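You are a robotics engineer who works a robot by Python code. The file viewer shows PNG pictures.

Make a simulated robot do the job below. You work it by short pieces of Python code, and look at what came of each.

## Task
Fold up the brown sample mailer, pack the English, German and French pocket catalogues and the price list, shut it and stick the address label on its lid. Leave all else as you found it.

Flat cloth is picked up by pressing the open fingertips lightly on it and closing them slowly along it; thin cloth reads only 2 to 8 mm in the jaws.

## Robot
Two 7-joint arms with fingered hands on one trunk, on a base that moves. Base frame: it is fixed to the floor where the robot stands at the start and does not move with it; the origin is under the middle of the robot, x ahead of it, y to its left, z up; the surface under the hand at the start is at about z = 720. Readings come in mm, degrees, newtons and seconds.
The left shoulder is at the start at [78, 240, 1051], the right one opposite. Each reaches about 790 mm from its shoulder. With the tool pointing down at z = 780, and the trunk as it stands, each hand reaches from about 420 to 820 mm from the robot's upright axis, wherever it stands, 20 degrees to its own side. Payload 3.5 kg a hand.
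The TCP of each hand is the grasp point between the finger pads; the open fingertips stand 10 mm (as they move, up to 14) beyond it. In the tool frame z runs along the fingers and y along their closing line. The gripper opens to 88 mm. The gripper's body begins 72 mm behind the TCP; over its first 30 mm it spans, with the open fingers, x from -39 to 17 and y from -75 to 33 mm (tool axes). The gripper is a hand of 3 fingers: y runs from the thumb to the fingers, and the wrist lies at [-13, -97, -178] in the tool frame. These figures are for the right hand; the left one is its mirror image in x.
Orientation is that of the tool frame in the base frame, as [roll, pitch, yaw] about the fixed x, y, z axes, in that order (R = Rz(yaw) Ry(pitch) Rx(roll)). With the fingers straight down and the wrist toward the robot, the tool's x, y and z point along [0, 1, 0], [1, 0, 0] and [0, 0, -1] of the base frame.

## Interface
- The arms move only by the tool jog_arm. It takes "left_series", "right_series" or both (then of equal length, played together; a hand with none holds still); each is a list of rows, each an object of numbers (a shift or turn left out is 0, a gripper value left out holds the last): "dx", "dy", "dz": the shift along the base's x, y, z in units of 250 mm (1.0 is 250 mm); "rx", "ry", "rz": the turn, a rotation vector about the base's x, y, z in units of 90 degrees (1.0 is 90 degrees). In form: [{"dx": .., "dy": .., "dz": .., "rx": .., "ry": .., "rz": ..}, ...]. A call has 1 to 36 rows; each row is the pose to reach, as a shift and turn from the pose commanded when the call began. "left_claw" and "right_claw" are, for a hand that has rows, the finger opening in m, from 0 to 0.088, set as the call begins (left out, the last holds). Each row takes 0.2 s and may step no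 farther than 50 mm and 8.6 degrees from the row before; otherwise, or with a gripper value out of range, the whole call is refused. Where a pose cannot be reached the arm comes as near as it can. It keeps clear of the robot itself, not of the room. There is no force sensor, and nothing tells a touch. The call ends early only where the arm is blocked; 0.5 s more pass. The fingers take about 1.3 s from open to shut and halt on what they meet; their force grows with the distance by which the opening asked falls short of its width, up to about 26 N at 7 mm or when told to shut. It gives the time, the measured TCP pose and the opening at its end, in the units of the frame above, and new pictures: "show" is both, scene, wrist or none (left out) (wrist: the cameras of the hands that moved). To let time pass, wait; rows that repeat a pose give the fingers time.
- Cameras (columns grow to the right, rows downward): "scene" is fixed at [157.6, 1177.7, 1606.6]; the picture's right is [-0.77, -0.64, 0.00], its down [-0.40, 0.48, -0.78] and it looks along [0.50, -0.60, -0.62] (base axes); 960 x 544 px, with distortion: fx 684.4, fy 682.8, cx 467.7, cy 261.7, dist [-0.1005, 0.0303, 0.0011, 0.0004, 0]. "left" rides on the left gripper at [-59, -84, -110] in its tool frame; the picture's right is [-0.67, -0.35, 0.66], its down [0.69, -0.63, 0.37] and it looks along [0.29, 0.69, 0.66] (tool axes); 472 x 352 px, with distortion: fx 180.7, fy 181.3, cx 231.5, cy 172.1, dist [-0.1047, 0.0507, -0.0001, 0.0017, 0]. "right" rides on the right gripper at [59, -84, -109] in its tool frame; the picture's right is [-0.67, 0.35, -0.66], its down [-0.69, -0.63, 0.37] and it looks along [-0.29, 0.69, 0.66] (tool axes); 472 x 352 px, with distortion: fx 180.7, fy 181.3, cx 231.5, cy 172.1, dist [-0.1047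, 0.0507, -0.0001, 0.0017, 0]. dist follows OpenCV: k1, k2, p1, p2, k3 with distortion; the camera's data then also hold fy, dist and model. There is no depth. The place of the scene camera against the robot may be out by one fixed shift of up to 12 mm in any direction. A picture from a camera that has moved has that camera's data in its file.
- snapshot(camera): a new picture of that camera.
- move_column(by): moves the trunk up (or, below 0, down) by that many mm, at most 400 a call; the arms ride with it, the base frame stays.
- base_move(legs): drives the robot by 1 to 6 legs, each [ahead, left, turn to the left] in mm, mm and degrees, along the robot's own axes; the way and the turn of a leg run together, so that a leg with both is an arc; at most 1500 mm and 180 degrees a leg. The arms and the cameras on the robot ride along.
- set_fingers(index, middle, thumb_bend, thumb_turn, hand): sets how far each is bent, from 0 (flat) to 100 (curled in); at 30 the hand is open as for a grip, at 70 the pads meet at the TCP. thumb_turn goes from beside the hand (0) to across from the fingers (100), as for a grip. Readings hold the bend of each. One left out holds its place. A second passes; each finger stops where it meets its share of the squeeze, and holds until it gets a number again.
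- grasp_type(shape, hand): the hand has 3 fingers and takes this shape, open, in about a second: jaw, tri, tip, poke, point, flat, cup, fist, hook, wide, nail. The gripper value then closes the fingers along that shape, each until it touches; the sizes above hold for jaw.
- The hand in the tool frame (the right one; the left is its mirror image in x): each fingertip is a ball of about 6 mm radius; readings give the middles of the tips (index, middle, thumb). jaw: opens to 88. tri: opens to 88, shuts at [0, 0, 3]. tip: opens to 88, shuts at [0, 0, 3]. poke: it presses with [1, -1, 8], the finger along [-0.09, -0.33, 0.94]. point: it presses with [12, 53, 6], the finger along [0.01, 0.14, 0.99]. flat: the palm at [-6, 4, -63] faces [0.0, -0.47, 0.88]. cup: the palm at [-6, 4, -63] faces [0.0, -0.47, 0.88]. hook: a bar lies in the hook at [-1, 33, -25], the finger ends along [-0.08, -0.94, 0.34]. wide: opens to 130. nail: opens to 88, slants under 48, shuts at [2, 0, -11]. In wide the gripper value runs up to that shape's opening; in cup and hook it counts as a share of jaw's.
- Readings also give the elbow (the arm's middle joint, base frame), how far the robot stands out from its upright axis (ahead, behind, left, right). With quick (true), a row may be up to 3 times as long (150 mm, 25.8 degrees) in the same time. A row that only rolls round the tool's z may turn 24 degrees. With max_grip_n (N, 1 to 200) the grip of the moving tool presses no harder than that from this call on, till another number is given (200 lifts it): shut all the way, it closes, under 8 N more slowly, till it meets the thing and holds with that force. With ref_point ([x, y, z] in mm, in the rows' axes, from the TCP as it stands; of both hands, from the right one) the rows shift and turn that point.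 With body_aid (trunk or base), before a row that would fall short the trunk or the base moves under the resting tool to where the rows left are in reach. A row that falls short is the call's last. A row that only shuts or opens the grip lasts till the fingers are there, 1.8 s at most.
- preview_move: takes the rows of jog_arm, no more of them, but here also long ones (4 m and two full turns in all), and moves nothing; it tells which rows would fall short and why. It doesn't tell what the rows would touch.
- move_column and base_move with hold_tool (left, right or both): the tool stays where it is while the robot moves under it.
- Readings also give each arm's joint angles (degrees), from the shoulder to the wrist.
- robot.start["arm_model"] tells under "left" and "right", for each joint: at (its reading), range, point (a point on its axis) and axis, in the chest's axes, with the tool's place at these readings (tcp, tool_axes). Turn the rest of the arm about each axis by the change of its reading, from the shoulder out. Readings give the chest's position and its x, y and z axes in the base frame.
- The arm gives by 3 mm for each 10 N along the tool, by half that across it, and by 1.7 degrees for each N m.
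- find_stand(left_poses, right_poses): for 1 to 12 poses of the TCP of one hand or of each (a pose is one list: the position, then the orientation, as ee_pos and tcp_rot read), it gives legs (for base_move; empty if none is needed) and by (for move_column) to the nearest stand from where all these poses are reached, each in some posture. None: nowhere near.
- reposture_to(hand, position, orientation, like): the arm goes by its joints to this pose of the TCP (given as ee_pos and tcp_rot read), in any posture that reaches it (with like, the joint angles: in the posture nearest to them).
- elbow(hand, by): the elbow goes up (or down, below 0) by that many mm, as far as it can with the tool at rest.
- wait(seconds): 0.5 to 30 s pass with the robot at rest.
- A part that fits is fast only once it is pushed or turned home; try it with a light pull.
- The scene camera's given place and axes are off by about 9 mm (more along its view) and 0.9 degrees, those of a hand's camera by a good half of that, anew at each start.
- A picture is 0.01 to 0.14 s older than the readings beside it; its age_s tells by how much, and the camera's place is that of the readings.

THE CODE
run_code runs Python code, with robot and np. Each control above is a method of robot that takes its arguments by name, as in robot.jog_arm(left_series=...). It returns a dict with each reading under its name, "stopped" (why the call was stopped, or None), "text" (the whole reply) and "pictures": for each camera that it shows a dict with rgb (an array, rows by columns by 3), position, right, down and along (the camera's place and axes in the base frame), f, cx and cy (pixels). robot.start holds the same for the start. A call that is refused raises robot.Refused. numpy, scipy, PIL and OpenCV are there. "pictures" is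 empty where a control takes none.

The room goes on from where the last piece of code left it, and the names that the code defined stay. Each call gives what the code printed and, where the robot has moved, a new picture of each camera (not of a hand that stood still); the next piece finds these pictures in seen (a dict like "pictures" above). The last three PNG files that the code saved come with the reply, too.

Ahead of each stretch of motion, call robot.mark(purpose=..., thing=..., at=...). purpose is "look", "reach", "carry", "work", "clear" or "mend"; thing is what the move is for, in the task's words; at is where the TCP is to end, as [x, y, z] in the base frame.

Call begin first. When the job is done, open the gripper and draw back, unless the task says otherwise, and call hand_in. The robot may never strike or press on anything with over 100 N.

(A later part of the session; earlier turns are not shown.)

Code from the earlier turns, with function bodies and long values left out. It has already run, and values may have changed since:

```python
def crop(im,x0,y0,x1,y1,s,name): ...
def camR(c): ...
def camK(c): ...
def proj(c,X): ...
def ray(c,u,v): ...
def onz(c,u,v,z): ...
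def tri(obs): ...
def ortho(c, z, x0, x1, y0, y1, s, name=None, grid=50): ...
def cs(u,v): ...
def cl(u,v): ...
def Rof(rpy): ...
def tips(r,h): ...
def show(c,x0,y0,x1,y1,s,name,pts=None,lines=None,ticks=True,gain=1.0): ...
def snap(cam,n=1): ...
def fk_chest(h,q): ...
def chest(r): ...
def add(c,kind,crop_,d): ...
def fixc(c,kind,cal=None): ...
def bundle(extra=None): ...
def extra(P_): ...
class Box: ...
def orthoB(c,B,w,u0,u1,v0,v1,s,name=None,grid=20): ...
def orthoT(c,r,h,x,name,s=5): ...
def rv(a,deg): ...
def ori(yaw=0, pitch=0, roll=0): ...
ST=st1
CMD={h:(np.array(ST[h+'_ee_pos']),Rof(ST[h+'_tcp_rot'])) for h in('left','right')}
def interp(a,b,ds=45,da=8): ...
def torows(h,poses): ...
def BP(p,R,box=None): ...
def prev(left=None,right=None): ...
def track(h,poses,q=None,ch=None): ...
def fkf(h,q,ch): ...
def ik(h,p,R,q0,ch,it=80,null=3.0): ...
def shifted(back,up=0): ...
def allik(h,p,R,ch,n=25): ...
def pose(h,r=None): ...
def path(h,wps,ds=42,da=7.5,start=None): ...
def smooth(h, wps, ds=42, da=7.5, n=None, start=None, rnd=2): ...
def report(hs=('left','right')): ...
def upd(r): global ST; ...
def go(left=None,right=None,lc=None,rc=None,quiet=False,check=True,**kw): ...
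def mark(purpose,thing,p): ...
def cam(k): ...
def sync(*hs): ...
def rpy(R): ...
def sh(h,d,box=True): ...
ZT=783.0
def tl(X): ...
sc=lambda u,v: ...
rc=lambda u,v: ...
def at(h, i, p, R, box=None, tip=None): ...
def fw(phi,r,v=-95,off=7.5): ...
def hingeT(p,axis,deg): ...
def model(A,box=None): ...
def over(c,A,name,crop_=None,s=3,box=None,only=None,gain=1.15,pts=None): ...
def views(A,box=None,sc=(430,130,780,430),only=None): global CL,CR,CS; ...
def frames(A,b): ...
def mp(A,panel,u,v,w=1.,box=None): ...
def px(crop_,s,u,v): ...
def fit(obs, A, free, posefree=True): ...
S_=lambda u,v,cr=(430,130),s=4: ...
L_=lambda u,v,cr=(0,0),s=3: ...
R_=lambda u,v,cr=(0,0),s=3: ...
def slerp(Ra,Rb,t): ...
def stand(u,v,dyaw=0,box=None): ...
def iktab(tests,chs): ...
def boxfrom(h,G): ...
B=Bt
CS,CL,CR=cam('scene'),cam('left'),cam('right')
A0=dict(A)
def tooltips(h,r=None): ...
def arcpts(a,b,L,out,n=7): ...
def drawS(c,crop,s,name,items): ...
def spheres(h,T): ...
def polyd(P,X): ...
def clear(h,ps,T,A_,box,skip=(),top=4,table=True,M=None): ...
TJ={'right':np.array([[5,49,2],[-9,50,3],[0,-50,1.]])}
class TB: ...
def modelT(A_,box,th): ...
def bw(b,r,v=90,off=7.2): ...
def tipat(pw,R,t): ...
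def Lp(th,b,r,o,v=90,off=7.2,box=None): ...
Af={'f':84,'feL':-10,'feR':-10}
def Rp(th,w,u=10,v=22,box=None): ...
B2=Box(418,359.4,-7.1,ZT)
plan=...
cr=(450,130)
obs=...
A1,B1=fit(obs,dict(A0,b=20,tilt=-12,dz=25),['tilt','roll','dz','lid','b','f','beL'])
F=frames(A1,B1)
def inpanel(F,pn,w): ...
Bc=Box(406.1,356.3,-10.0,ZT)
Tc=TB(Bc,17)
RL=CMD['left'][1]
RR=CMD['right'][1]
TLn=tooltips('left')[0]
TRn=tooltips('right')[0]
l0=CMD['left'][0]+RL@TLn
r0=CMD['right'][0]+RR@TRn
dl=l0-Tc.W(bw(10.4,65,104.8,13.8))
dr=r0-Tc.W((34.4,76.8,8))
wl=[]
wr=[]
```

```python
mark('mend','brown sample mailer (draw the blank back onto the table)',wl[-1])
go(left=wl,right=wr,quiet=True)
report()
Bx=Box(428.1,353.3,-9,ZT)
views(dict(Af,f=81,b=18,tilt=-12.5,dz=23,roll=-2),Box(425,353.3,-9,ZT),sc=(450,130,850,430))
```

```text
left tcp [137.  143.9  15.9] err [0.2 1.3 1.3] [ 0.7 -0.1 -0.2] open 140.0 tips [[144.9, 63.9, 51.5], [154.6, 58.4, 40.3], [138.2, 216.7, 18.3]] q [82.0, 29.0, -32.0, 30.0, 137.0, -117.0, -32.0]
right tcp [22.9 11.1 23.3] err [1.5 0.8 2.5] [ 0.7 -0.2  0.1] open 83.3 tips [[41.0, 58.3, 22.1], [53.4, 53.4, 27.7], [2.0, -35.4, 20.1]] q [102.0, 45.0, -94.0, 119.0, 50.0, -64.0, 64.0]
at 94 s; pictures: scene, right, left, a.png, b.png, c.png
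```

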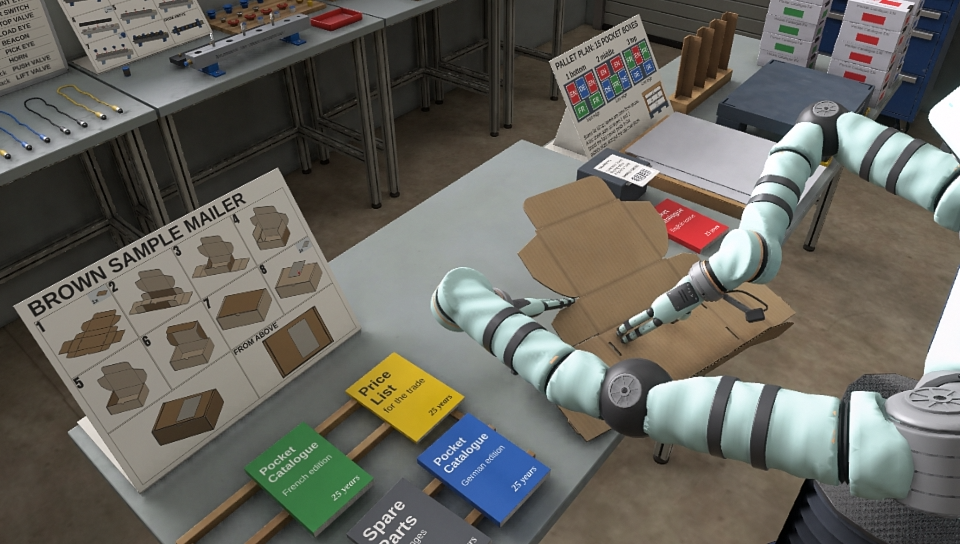

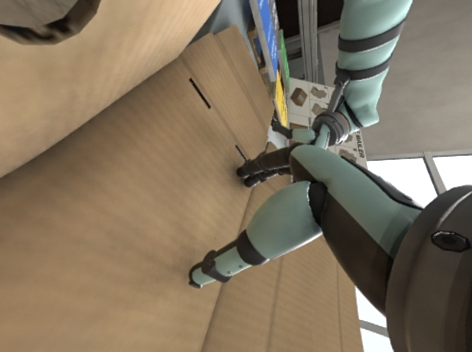

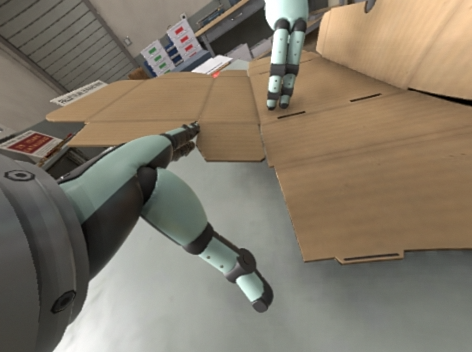

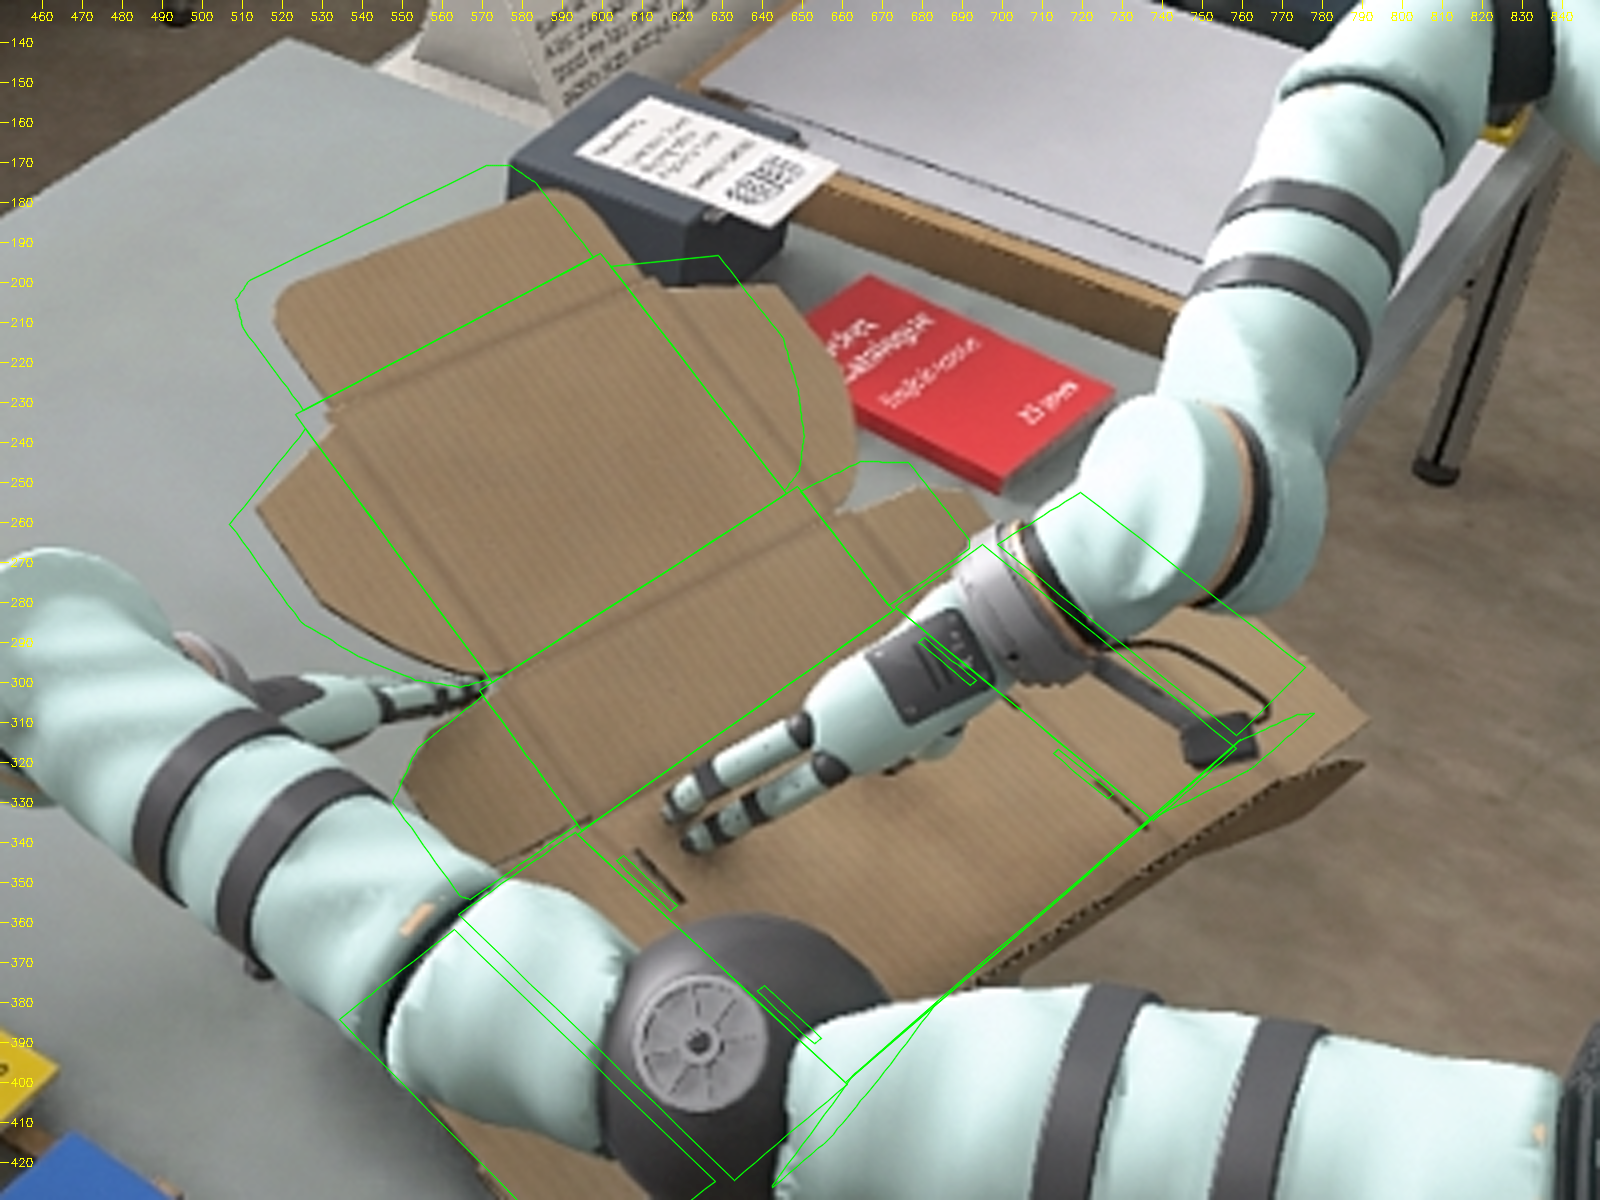

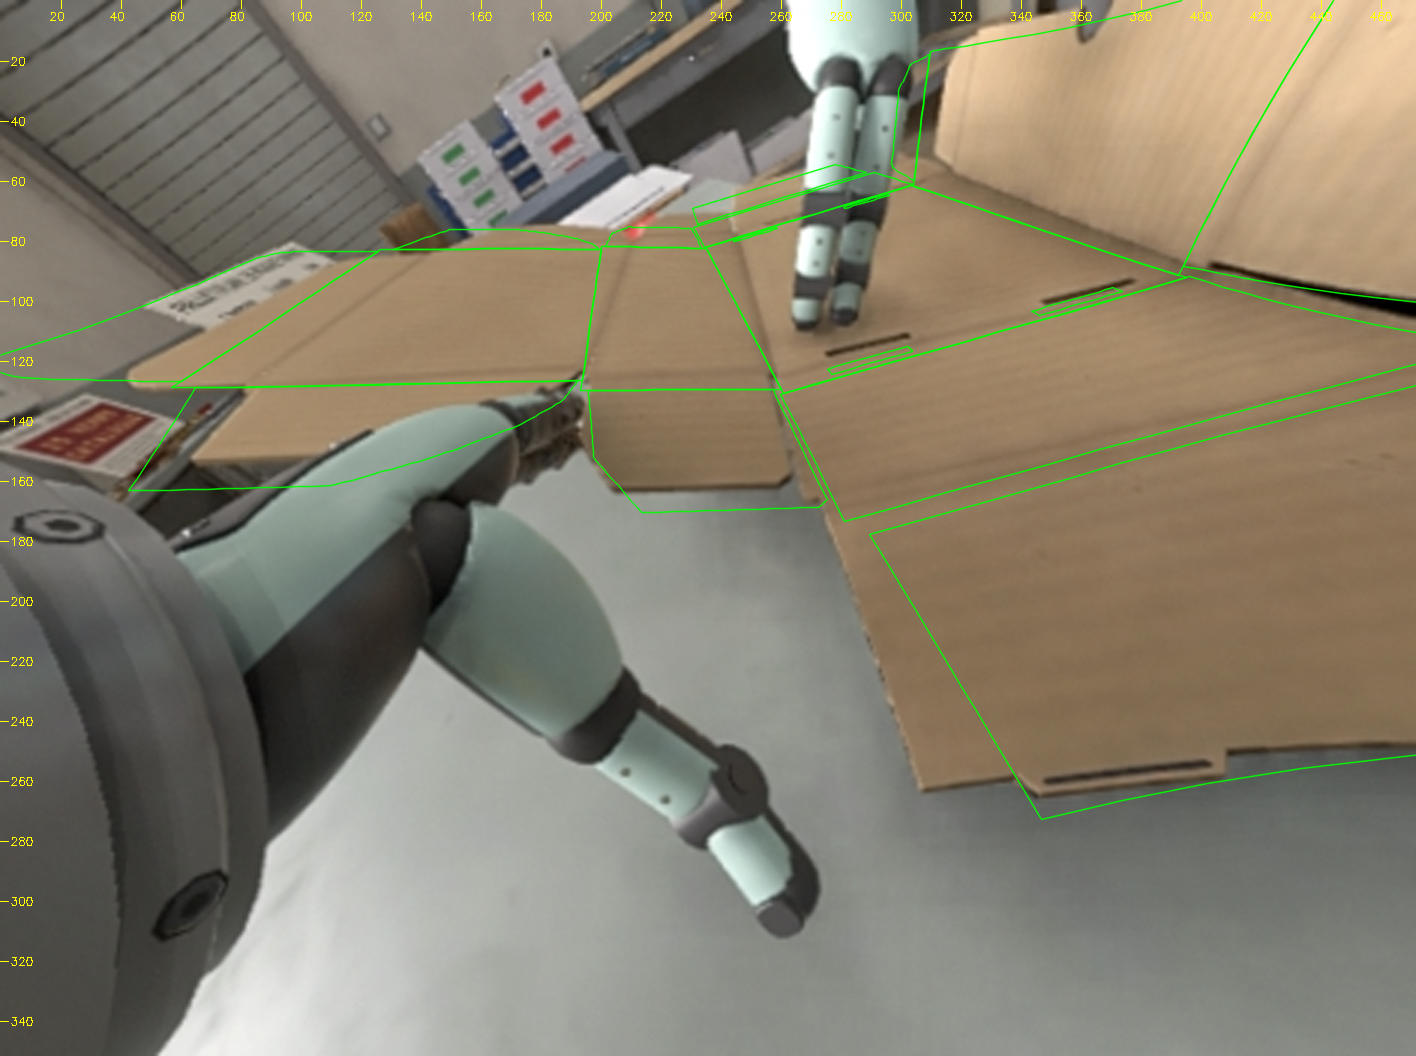

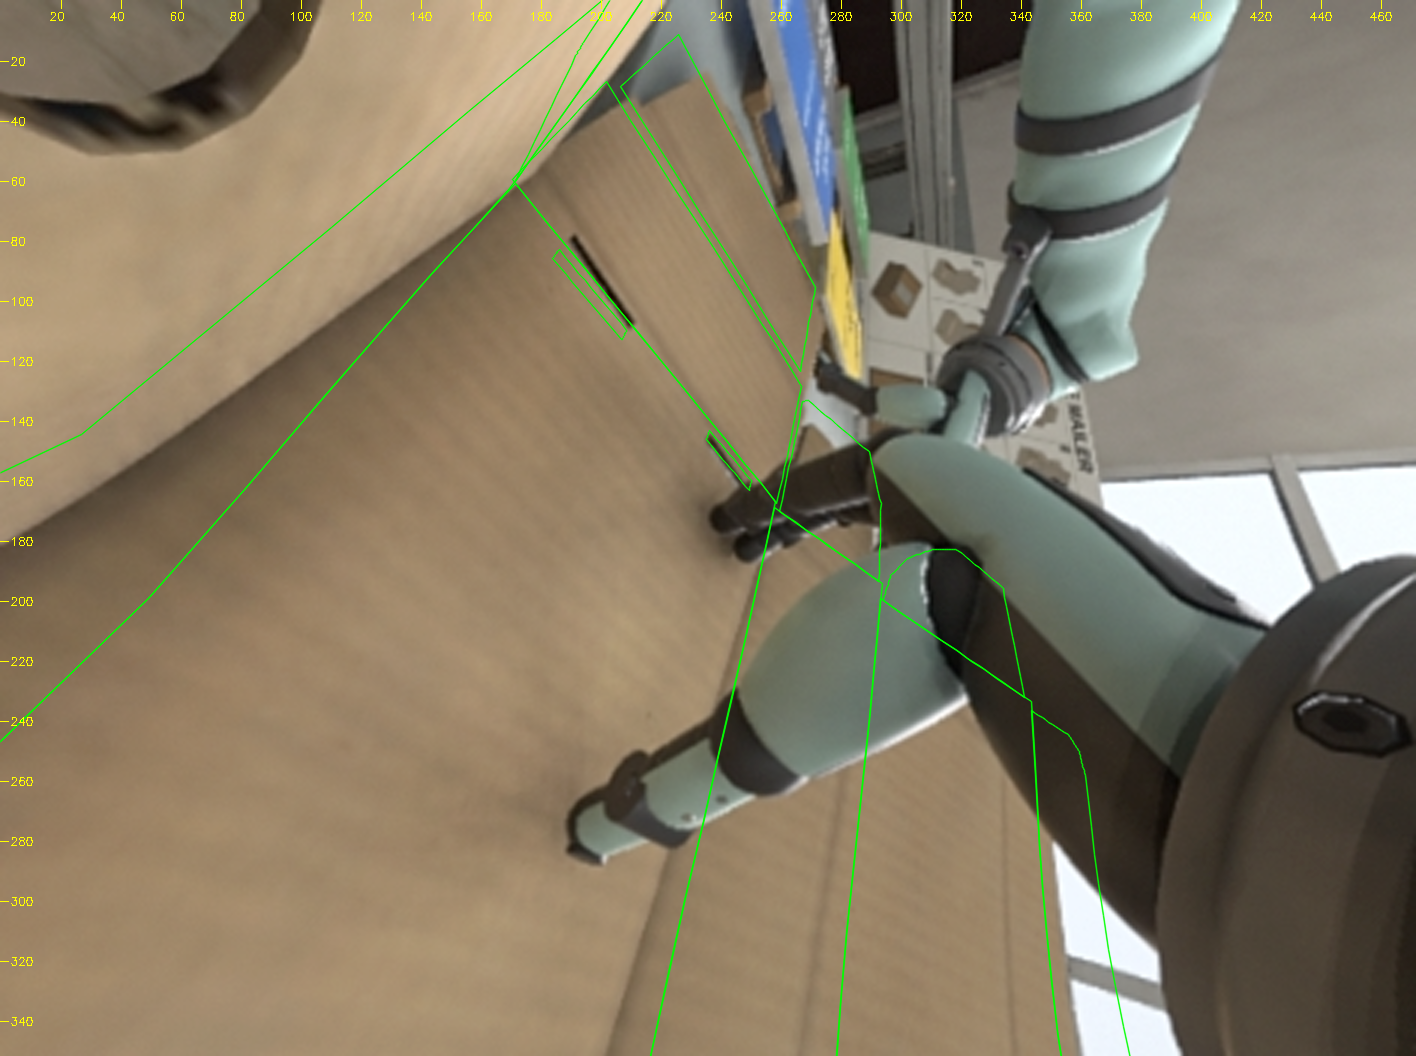

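```python
obs=[(*S_(636,849,cr),'base',(52.5,104)),(*S_(684,904,cr),'base',(23,104)),
(*S_(1148,829,cr),'base',(-52.5,-104)),(*S_(1097,780,cr),'base',(-23,-104)),(*S_(1369,718,cr),'iR',(-68,-252.5)),
(*L_(826,354),'base',(52.5,104)),(*L_(910,335),'base',(23,104)),(*L_(1043,302),'base',(-23,104)),(*L_(1134,281),'base',(-52.5,104)),(*L_(921,791),'iL',(68,252.5)),
(*R_(573,237),'base',(-52.5,104)),(*R_(632,325),'base',(-23,104)),(*R_(708,437),'base',(23,104)),
(*S_(503,672,cr),'lid',(140.5,101)),(*S_(648,278,cr),'lid',(278.5,-97)),(*S_(332,412,cr),'lid',(278.5,97)),(*S_(840,514,cr),'lid',(140.5,-101)),(*L_(238,388),'lid',(278.5,97)),(*L_(612,491),'beL',(120,174)),
(*L_(978,30),'f',(-139.5,-107))]
A1,B1=fit(obs,dict(A0,b=20,tilt=-12,dz=25,f=81),['tilt','roll','dz','lid','b','f','beL'])
for pn,p in [('base',(-71,110)),('base',(-71,-110)),('base',(71,110)),('base',(71,-110)),('base',(0,0)),('b',(140.5,107)),('beL',(135,140)),('lfL',(146,114)),('lfL',(158,130)),('iR',(68,-252)),('iL',(68,252)),('iL',(-68,220)),('iR',(-68,-220))]:
    w=mp(A1,pn,*p,box=B1); print(pn,p,np.round(B.L(w),1))
F=frames(A1,B1)
print([inpanel(F,'b',t).round(1) for t in tips(ST,'left')],[inpanel(F,'base',t).round(1) for t in tips(ST,'right')])
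print(clear('left',pose('left'),tooltips('left'),A1,B1,top=6)); print(clear('right',pose('right'),tooltips('right'),A1,B1,top=6))
views(A1,B1,sc=(450,130,850,430))
```

```text
shift [-19.5 -11.6 -14.5] pose [413.5 355.4 783. ] -14.5 {'tilt': np.float64(-12.3), 'roll': np.float64(-3.0), 'dz': np.float64(25.7), 'lid': np.float64(1.6), 'b': np.float64(12.0), 'f': np.float64(78.6), 'beL': np.float64(2.7)} res [1.1 1.1 1.3 1.5 1.2 0.5 0.1 0.4 0.4 0.6 1.3 0.2 1.6 2.7 0.8 0.9 2.4 2.1 3.8 1.3]
base (-71, 110) [-57.8 111.9  -3.5]
base (-71, -110) [-110.4 -101.5  -14.7]
base (71, 110) [76.5 77.1 26.7]
base (71, -110) [  23.9 -136.2   15.5]
base (0, 0) [-16.9 -12.2   6. ]
b (140.5, 107) [137.   57.7  55.1]
beL (135, 140) [139.4  91.   55.9]
lfL (146, 114) [143.4  63.1  57.8]
lfL (158, 130) [157.7  75.8  63.8]
iR (68, -252) [ -12.9 -273.1    7.6]
iL (68, 252) [107.6 215.6  33.3]
iL (-68, 220) [-28.7 217.8   2.8]
iR (-68, -220) [-133.9 -208.9  -19.7]
[array([144.5, 114.8,  -5.2]), array([149.8, 111.2, -19.7]), array([ 88.5, 259.7, -24.5])] [array([41. , 83. ,  4.2]), array([55.2, 81.5,  6.9]), array([ 26.6, -17.3,  10.6])]
[(-3.1, 'lfL', 'idx6'), (2.6, 'beL', 'idx7'), (3.7, 'b', 'idx7'), (10.0, 'lid', 'idx7'), (12.3, 'table', 'th7'), (28.5, 'iL', 'th6')]
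[(-3.8, 'base', 'idx7'), (9.9, 'b', 'mid7'), (14.1, 'table', 'th7'), (20.2, 'oL', 'idx7'), (25.1, 'beL', 'mid7'), (29.4, 'f', 'cam')]
at 95 s; pictures: a.png, b.png, c.png
```

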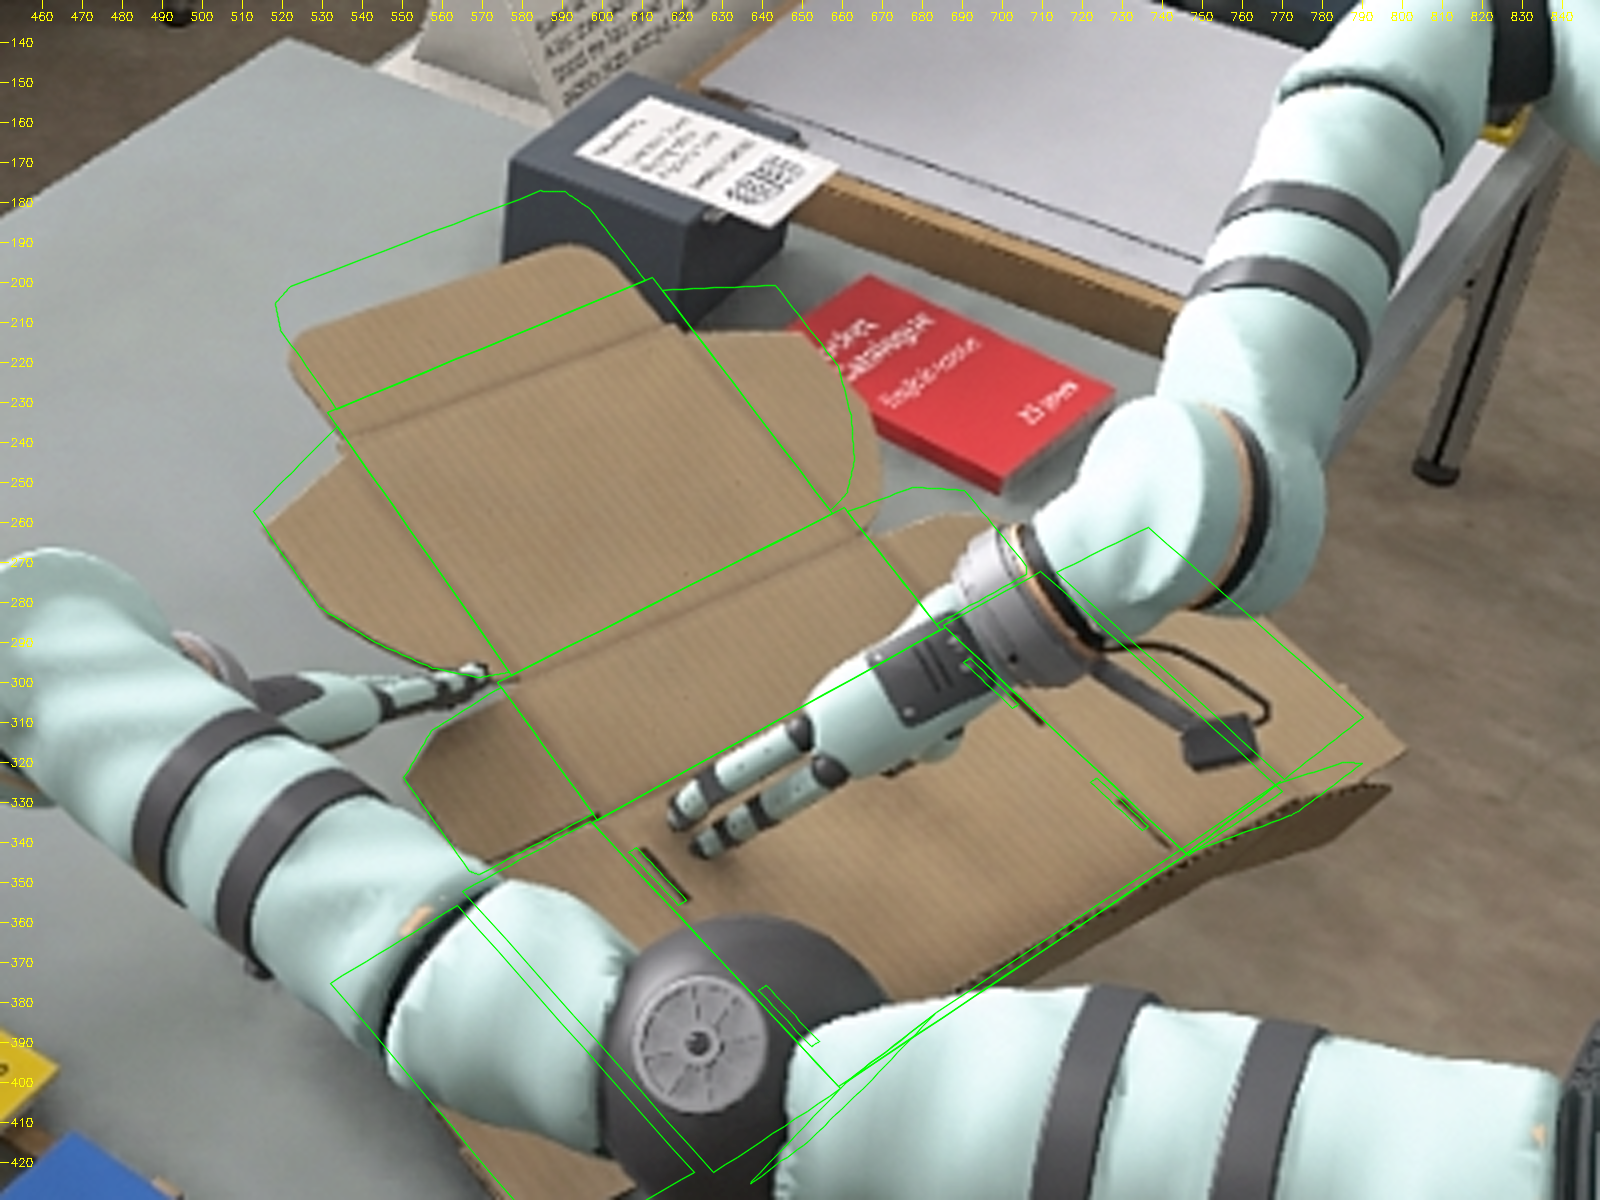

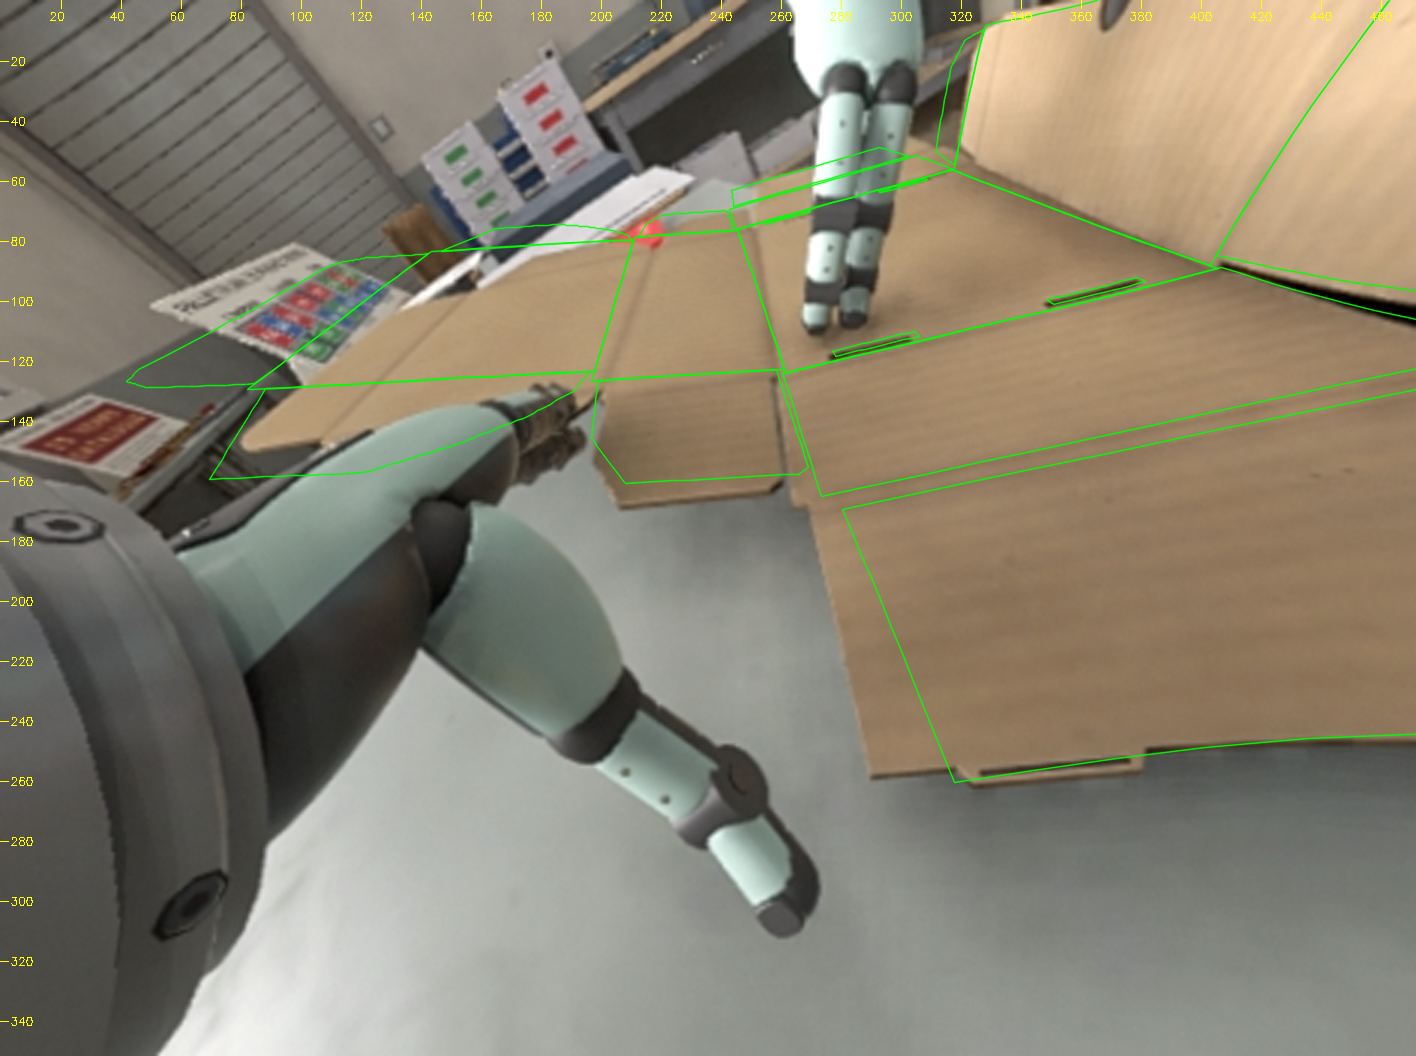

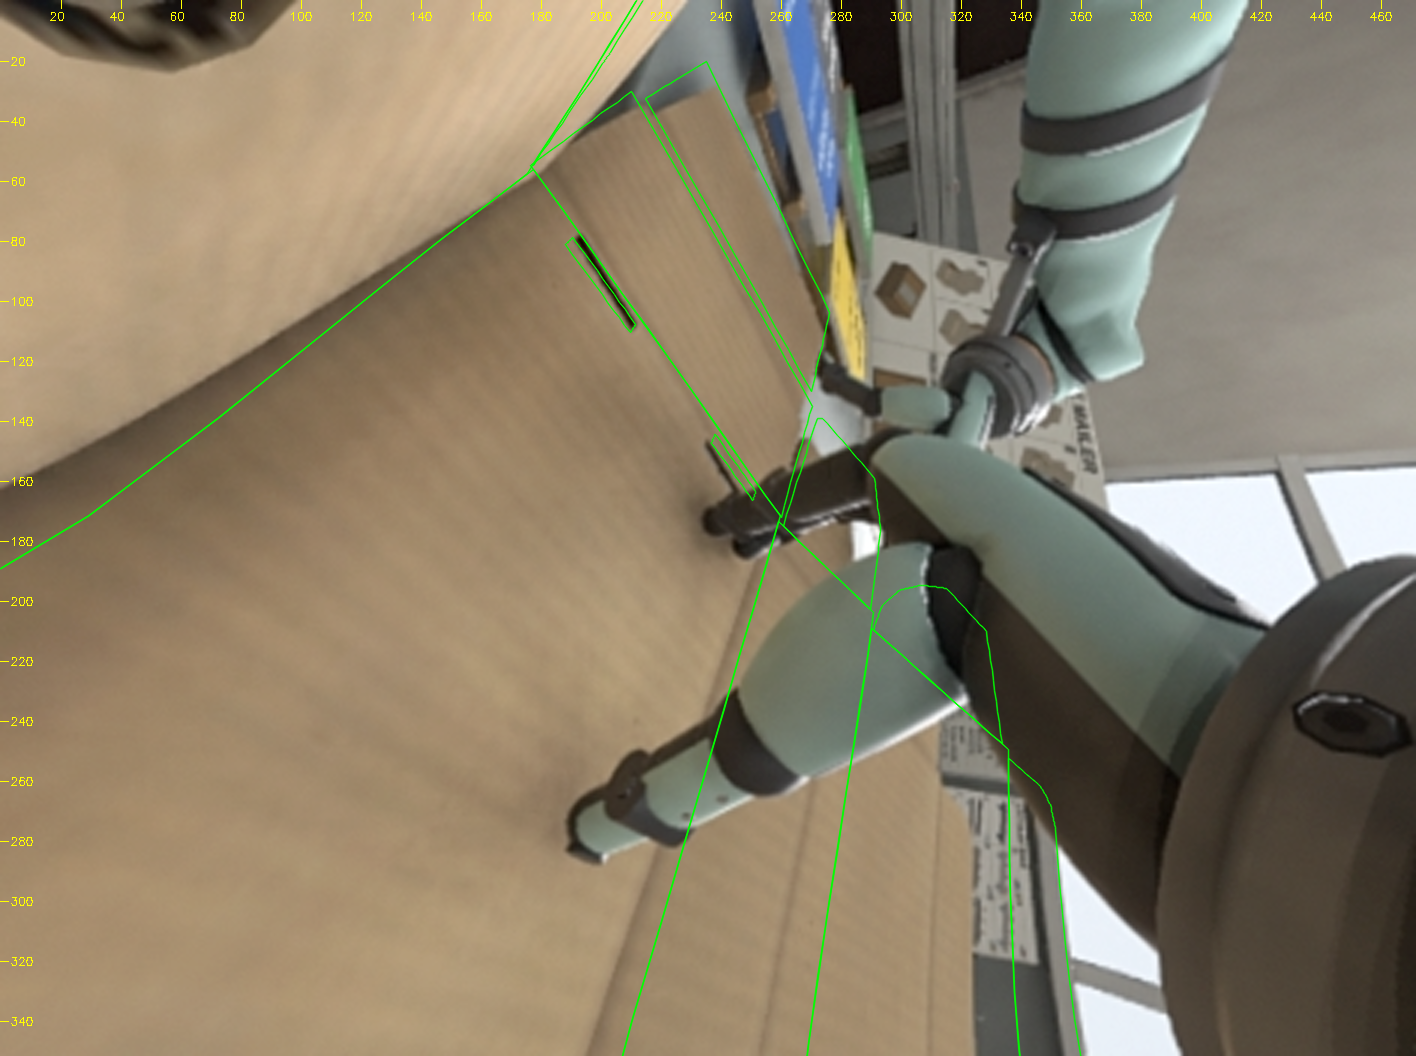

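```python
views(dict(A1,b=4,tilt=-10,dz=22),Box(411,354,-18,ZT),sc=(450,130,850,430))
show(CS,530,270,610,330,16,'b.png'); show(CL,150,100,230,170,14,'c.png',gain=1.3)
```

```text
at 95 s; pictures: a.png, b.png, c.png
```

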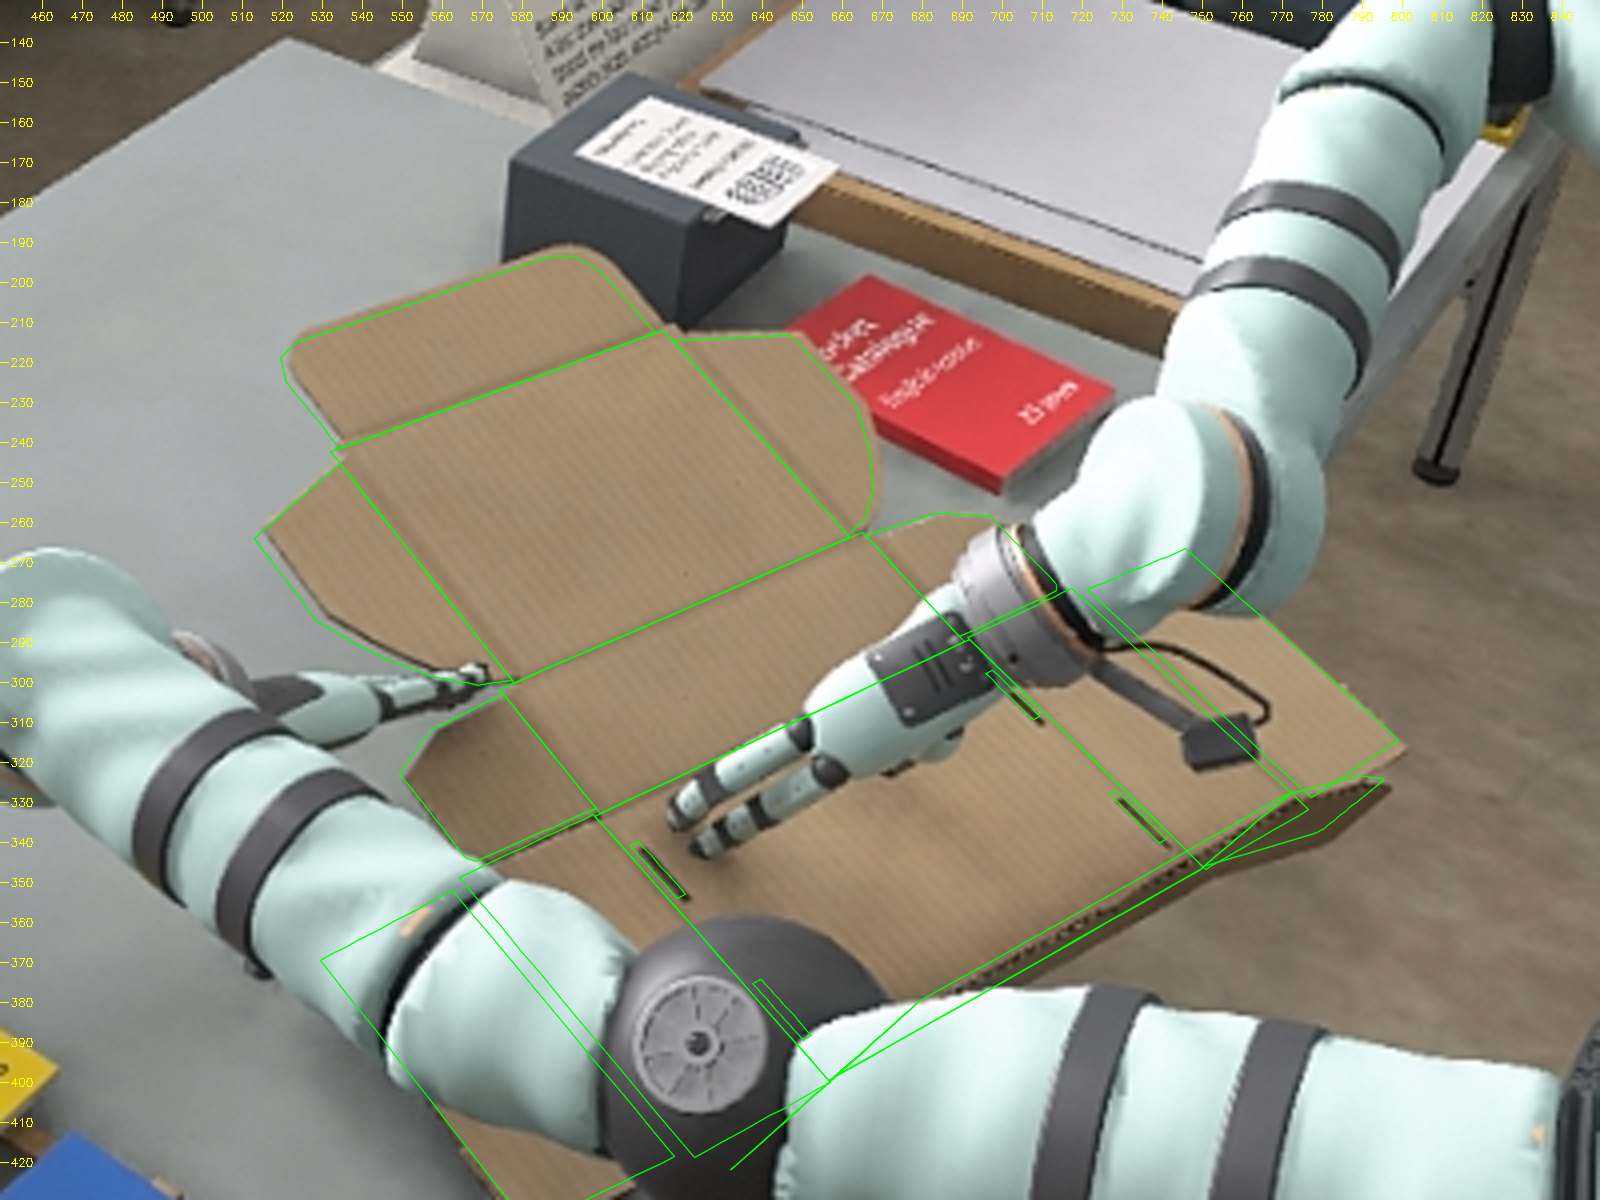

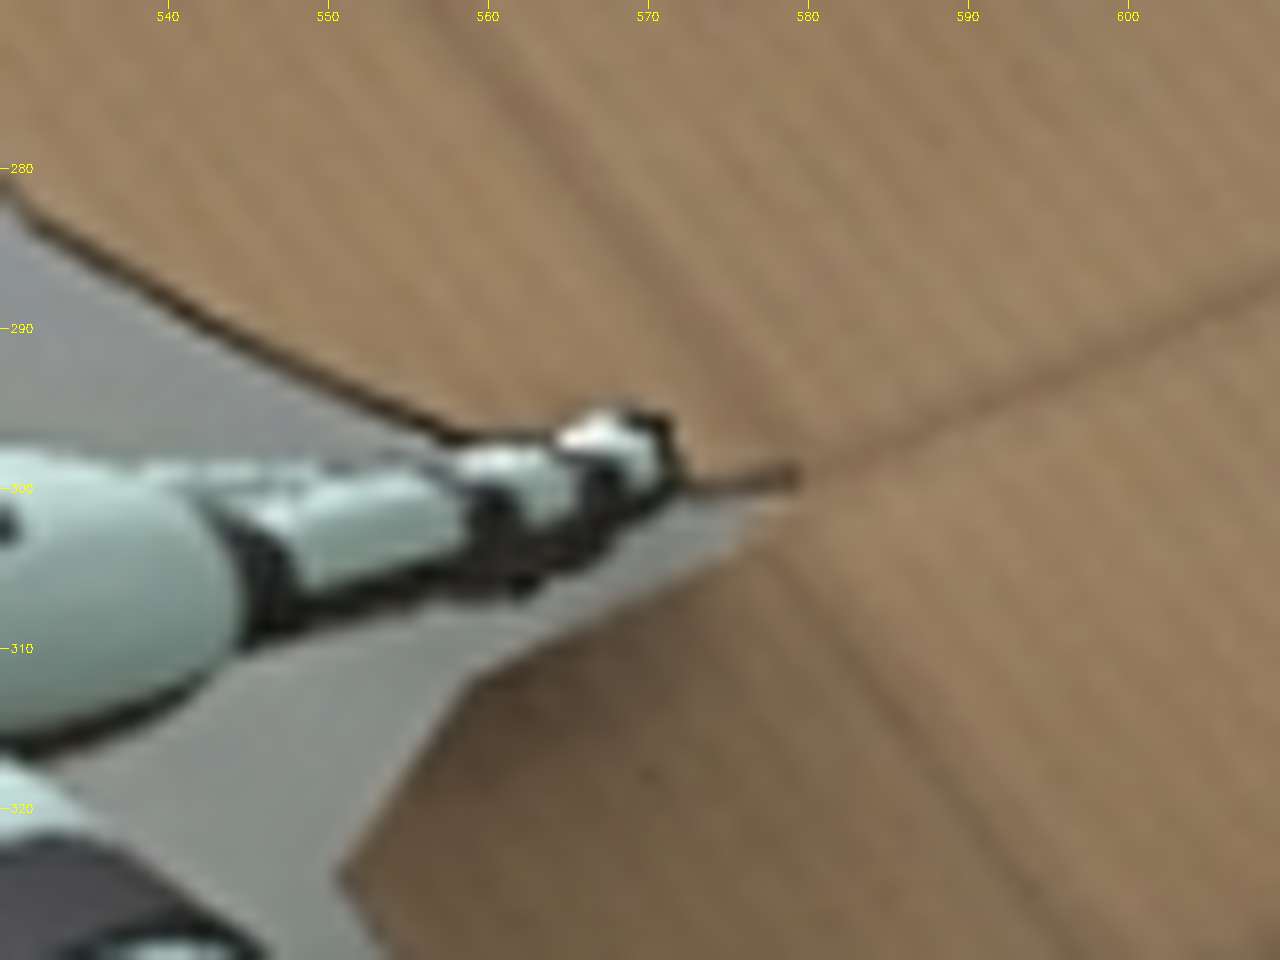

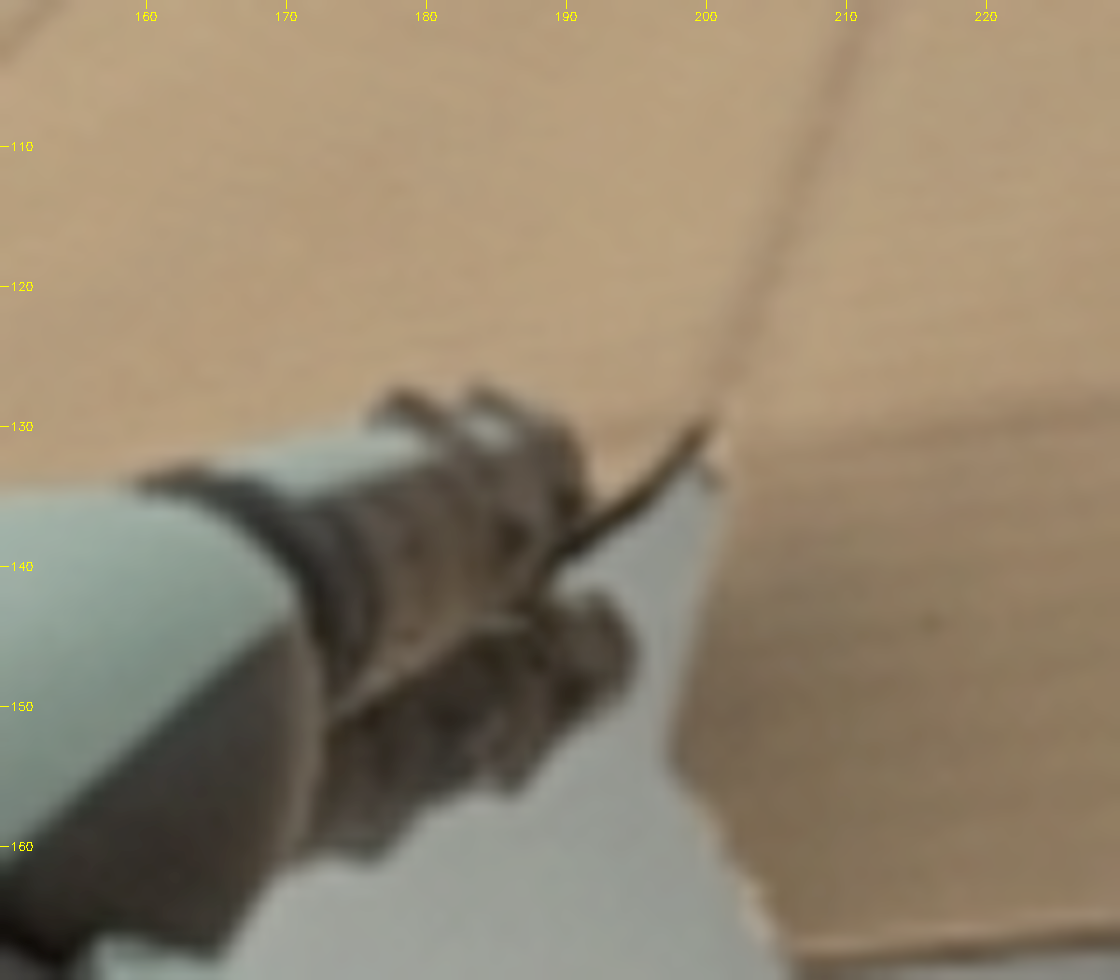

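```python
Bn=Box(413.5,354.3,-18.3,ZT)
pl,Rl_=CMD['left']; pr,Rr=CMD['right']
ti=pr+Rr@TJ['right'][0]
Rr2=rv(Rr[:,0]*[1,1,0],0)@Rr
Rr2=B.R@ori(65,-3,-20)
tgtR=tipat(np.array([tips(ST,'right')[0][0]-2,tips(ST,'right')[0][1],ZT+7.0]),Rr2,TJ['right'][0])
print(Bn.L(tgtR[0]+Rr2@TJ['right'][0]), (TJ['right']@Rr2.T).round(1))
for yw in (-18.3,-10,-3):
    pw=tgtR[0]+Rr2@TJ['right'][0]; pb=Bn.L(pw); c=pw-rv([0,0,1],yw)@pb
    print(yw,c.round(),clear('right',tgtR,TJ['right'],dict(Af,f=80,b=2),Box(c[0],c[1],yw,ZT),top=5))
wl=[(pl+np.array([0,4,-5]),Rl_),(pl+np.array([2,14,-8]),Rl_),(pl+np.array([3,34,-7]),Rl_),(pl+np.array([2,60,0]),slerp(Rl_,B.R@ori(-95,8,0),0.35)),(pl+np.array([0,75,8]),slerp(Rl_,B.R@ori(-95,8,0),0.7))]
wr=[(pr+(tgtR[0]-pr)*t,slerp(Rr,Rr2,t)) for t in (0.08,0.2,0.5,0.85,1)]
print(prev(left=wl,right=wr))
```

```text
[33.27868497 85.80074913  7.        ] [[ 17.8  45.6  -6. ]
 [ 30.4  40.7  -2.2]
 [-21.6 -45.1   1.5]]
-18.3 [414. 354. 783.] [(-1.0, 'base', 'idx7'), (1.0, 'table', 'idx7'), (17.9, 'oL', 'idx7'), (19.1, 'b', 'mid7'), (23.0, 'f', 'cam')]
-10 [424. 347. 783.] [(-1.0, 'base', 'idx7'), (1.0, 'table', 'idx7'), (17.9, 'oL', 'idx7'), (19.3, 'b', 'mid7'), (24.4, 'f', 'cam')]
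-3 [434. 341. 783.] [(-1.0, 'base', 'idx7'), (1.0, 'table', 'idx7'), (17.9, 'oL', 'idx7'), (19.7, 'b', 'mid7'), (29.1, 'f', 'cam')]
every row is in reach
left fingertips at the last pose, as now bent (base frame): [[567.0, 503.0, 848.0], [577.0, 500.0, 834.0], [574.0, 657.0, 810.0]]
right fingertips at the last pose, as now bent (base frame): [[470.0, 423.0, 790.0], [485.0, 420.0, 794.0], [433.0, 335.0, 798.0]]
at 95 s; pictures: scene
```

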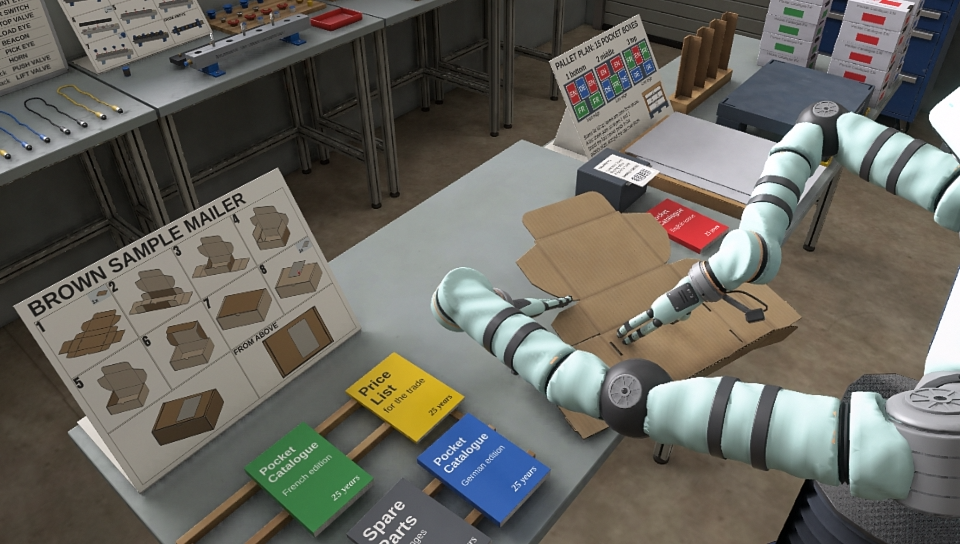

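```python
mark('mend','brown sample mailer (lay the blank flat to square it)',wl[-1])
go(left=wl,right=wr,quiet=True)
r=robot.grasp_type(shape='flat',hand='left'); upd(r)
print(r['left_bend'],r['left_fingertips'])
report()
views(dict(Af,f=80,b=2),Bn,sc=(450,160,850,460))
```

```text
[0.0, 0.0, 32.0, 9.0] [[-10.3, 81.4, -19.0], [8.8, 89.9, -16.9], [-46.3, 42.1, -38.8]]
left tcp [137.8 219.2  23.6] err [1.  1.6 1. ] [0.4 0.3 0.2] open 80.3 tips [[126.1, 141.8, 54.8], [144.5, 132.0, 52.0], [94.1, 185.4, 72.3]] q [73.0, 40.0, -27.0, 47.0, 136.0, -116.0, -39.0]
right tcp [20.7 13.  14.2] err [-0.5  0.3  1.2] [ 0.  -0.2  0. ] open 81.9 tips [[38.6, 57.9, 7.0], [50.8, 53.6, 11.3], [-1.9, -32.8, 15.7]] q [104.0, 43.0, -95.0, 114.0, 62.0, -60.0, 59.0]
at 98 s; pictures: scene, right, left, a.png, b.png, c.png
```

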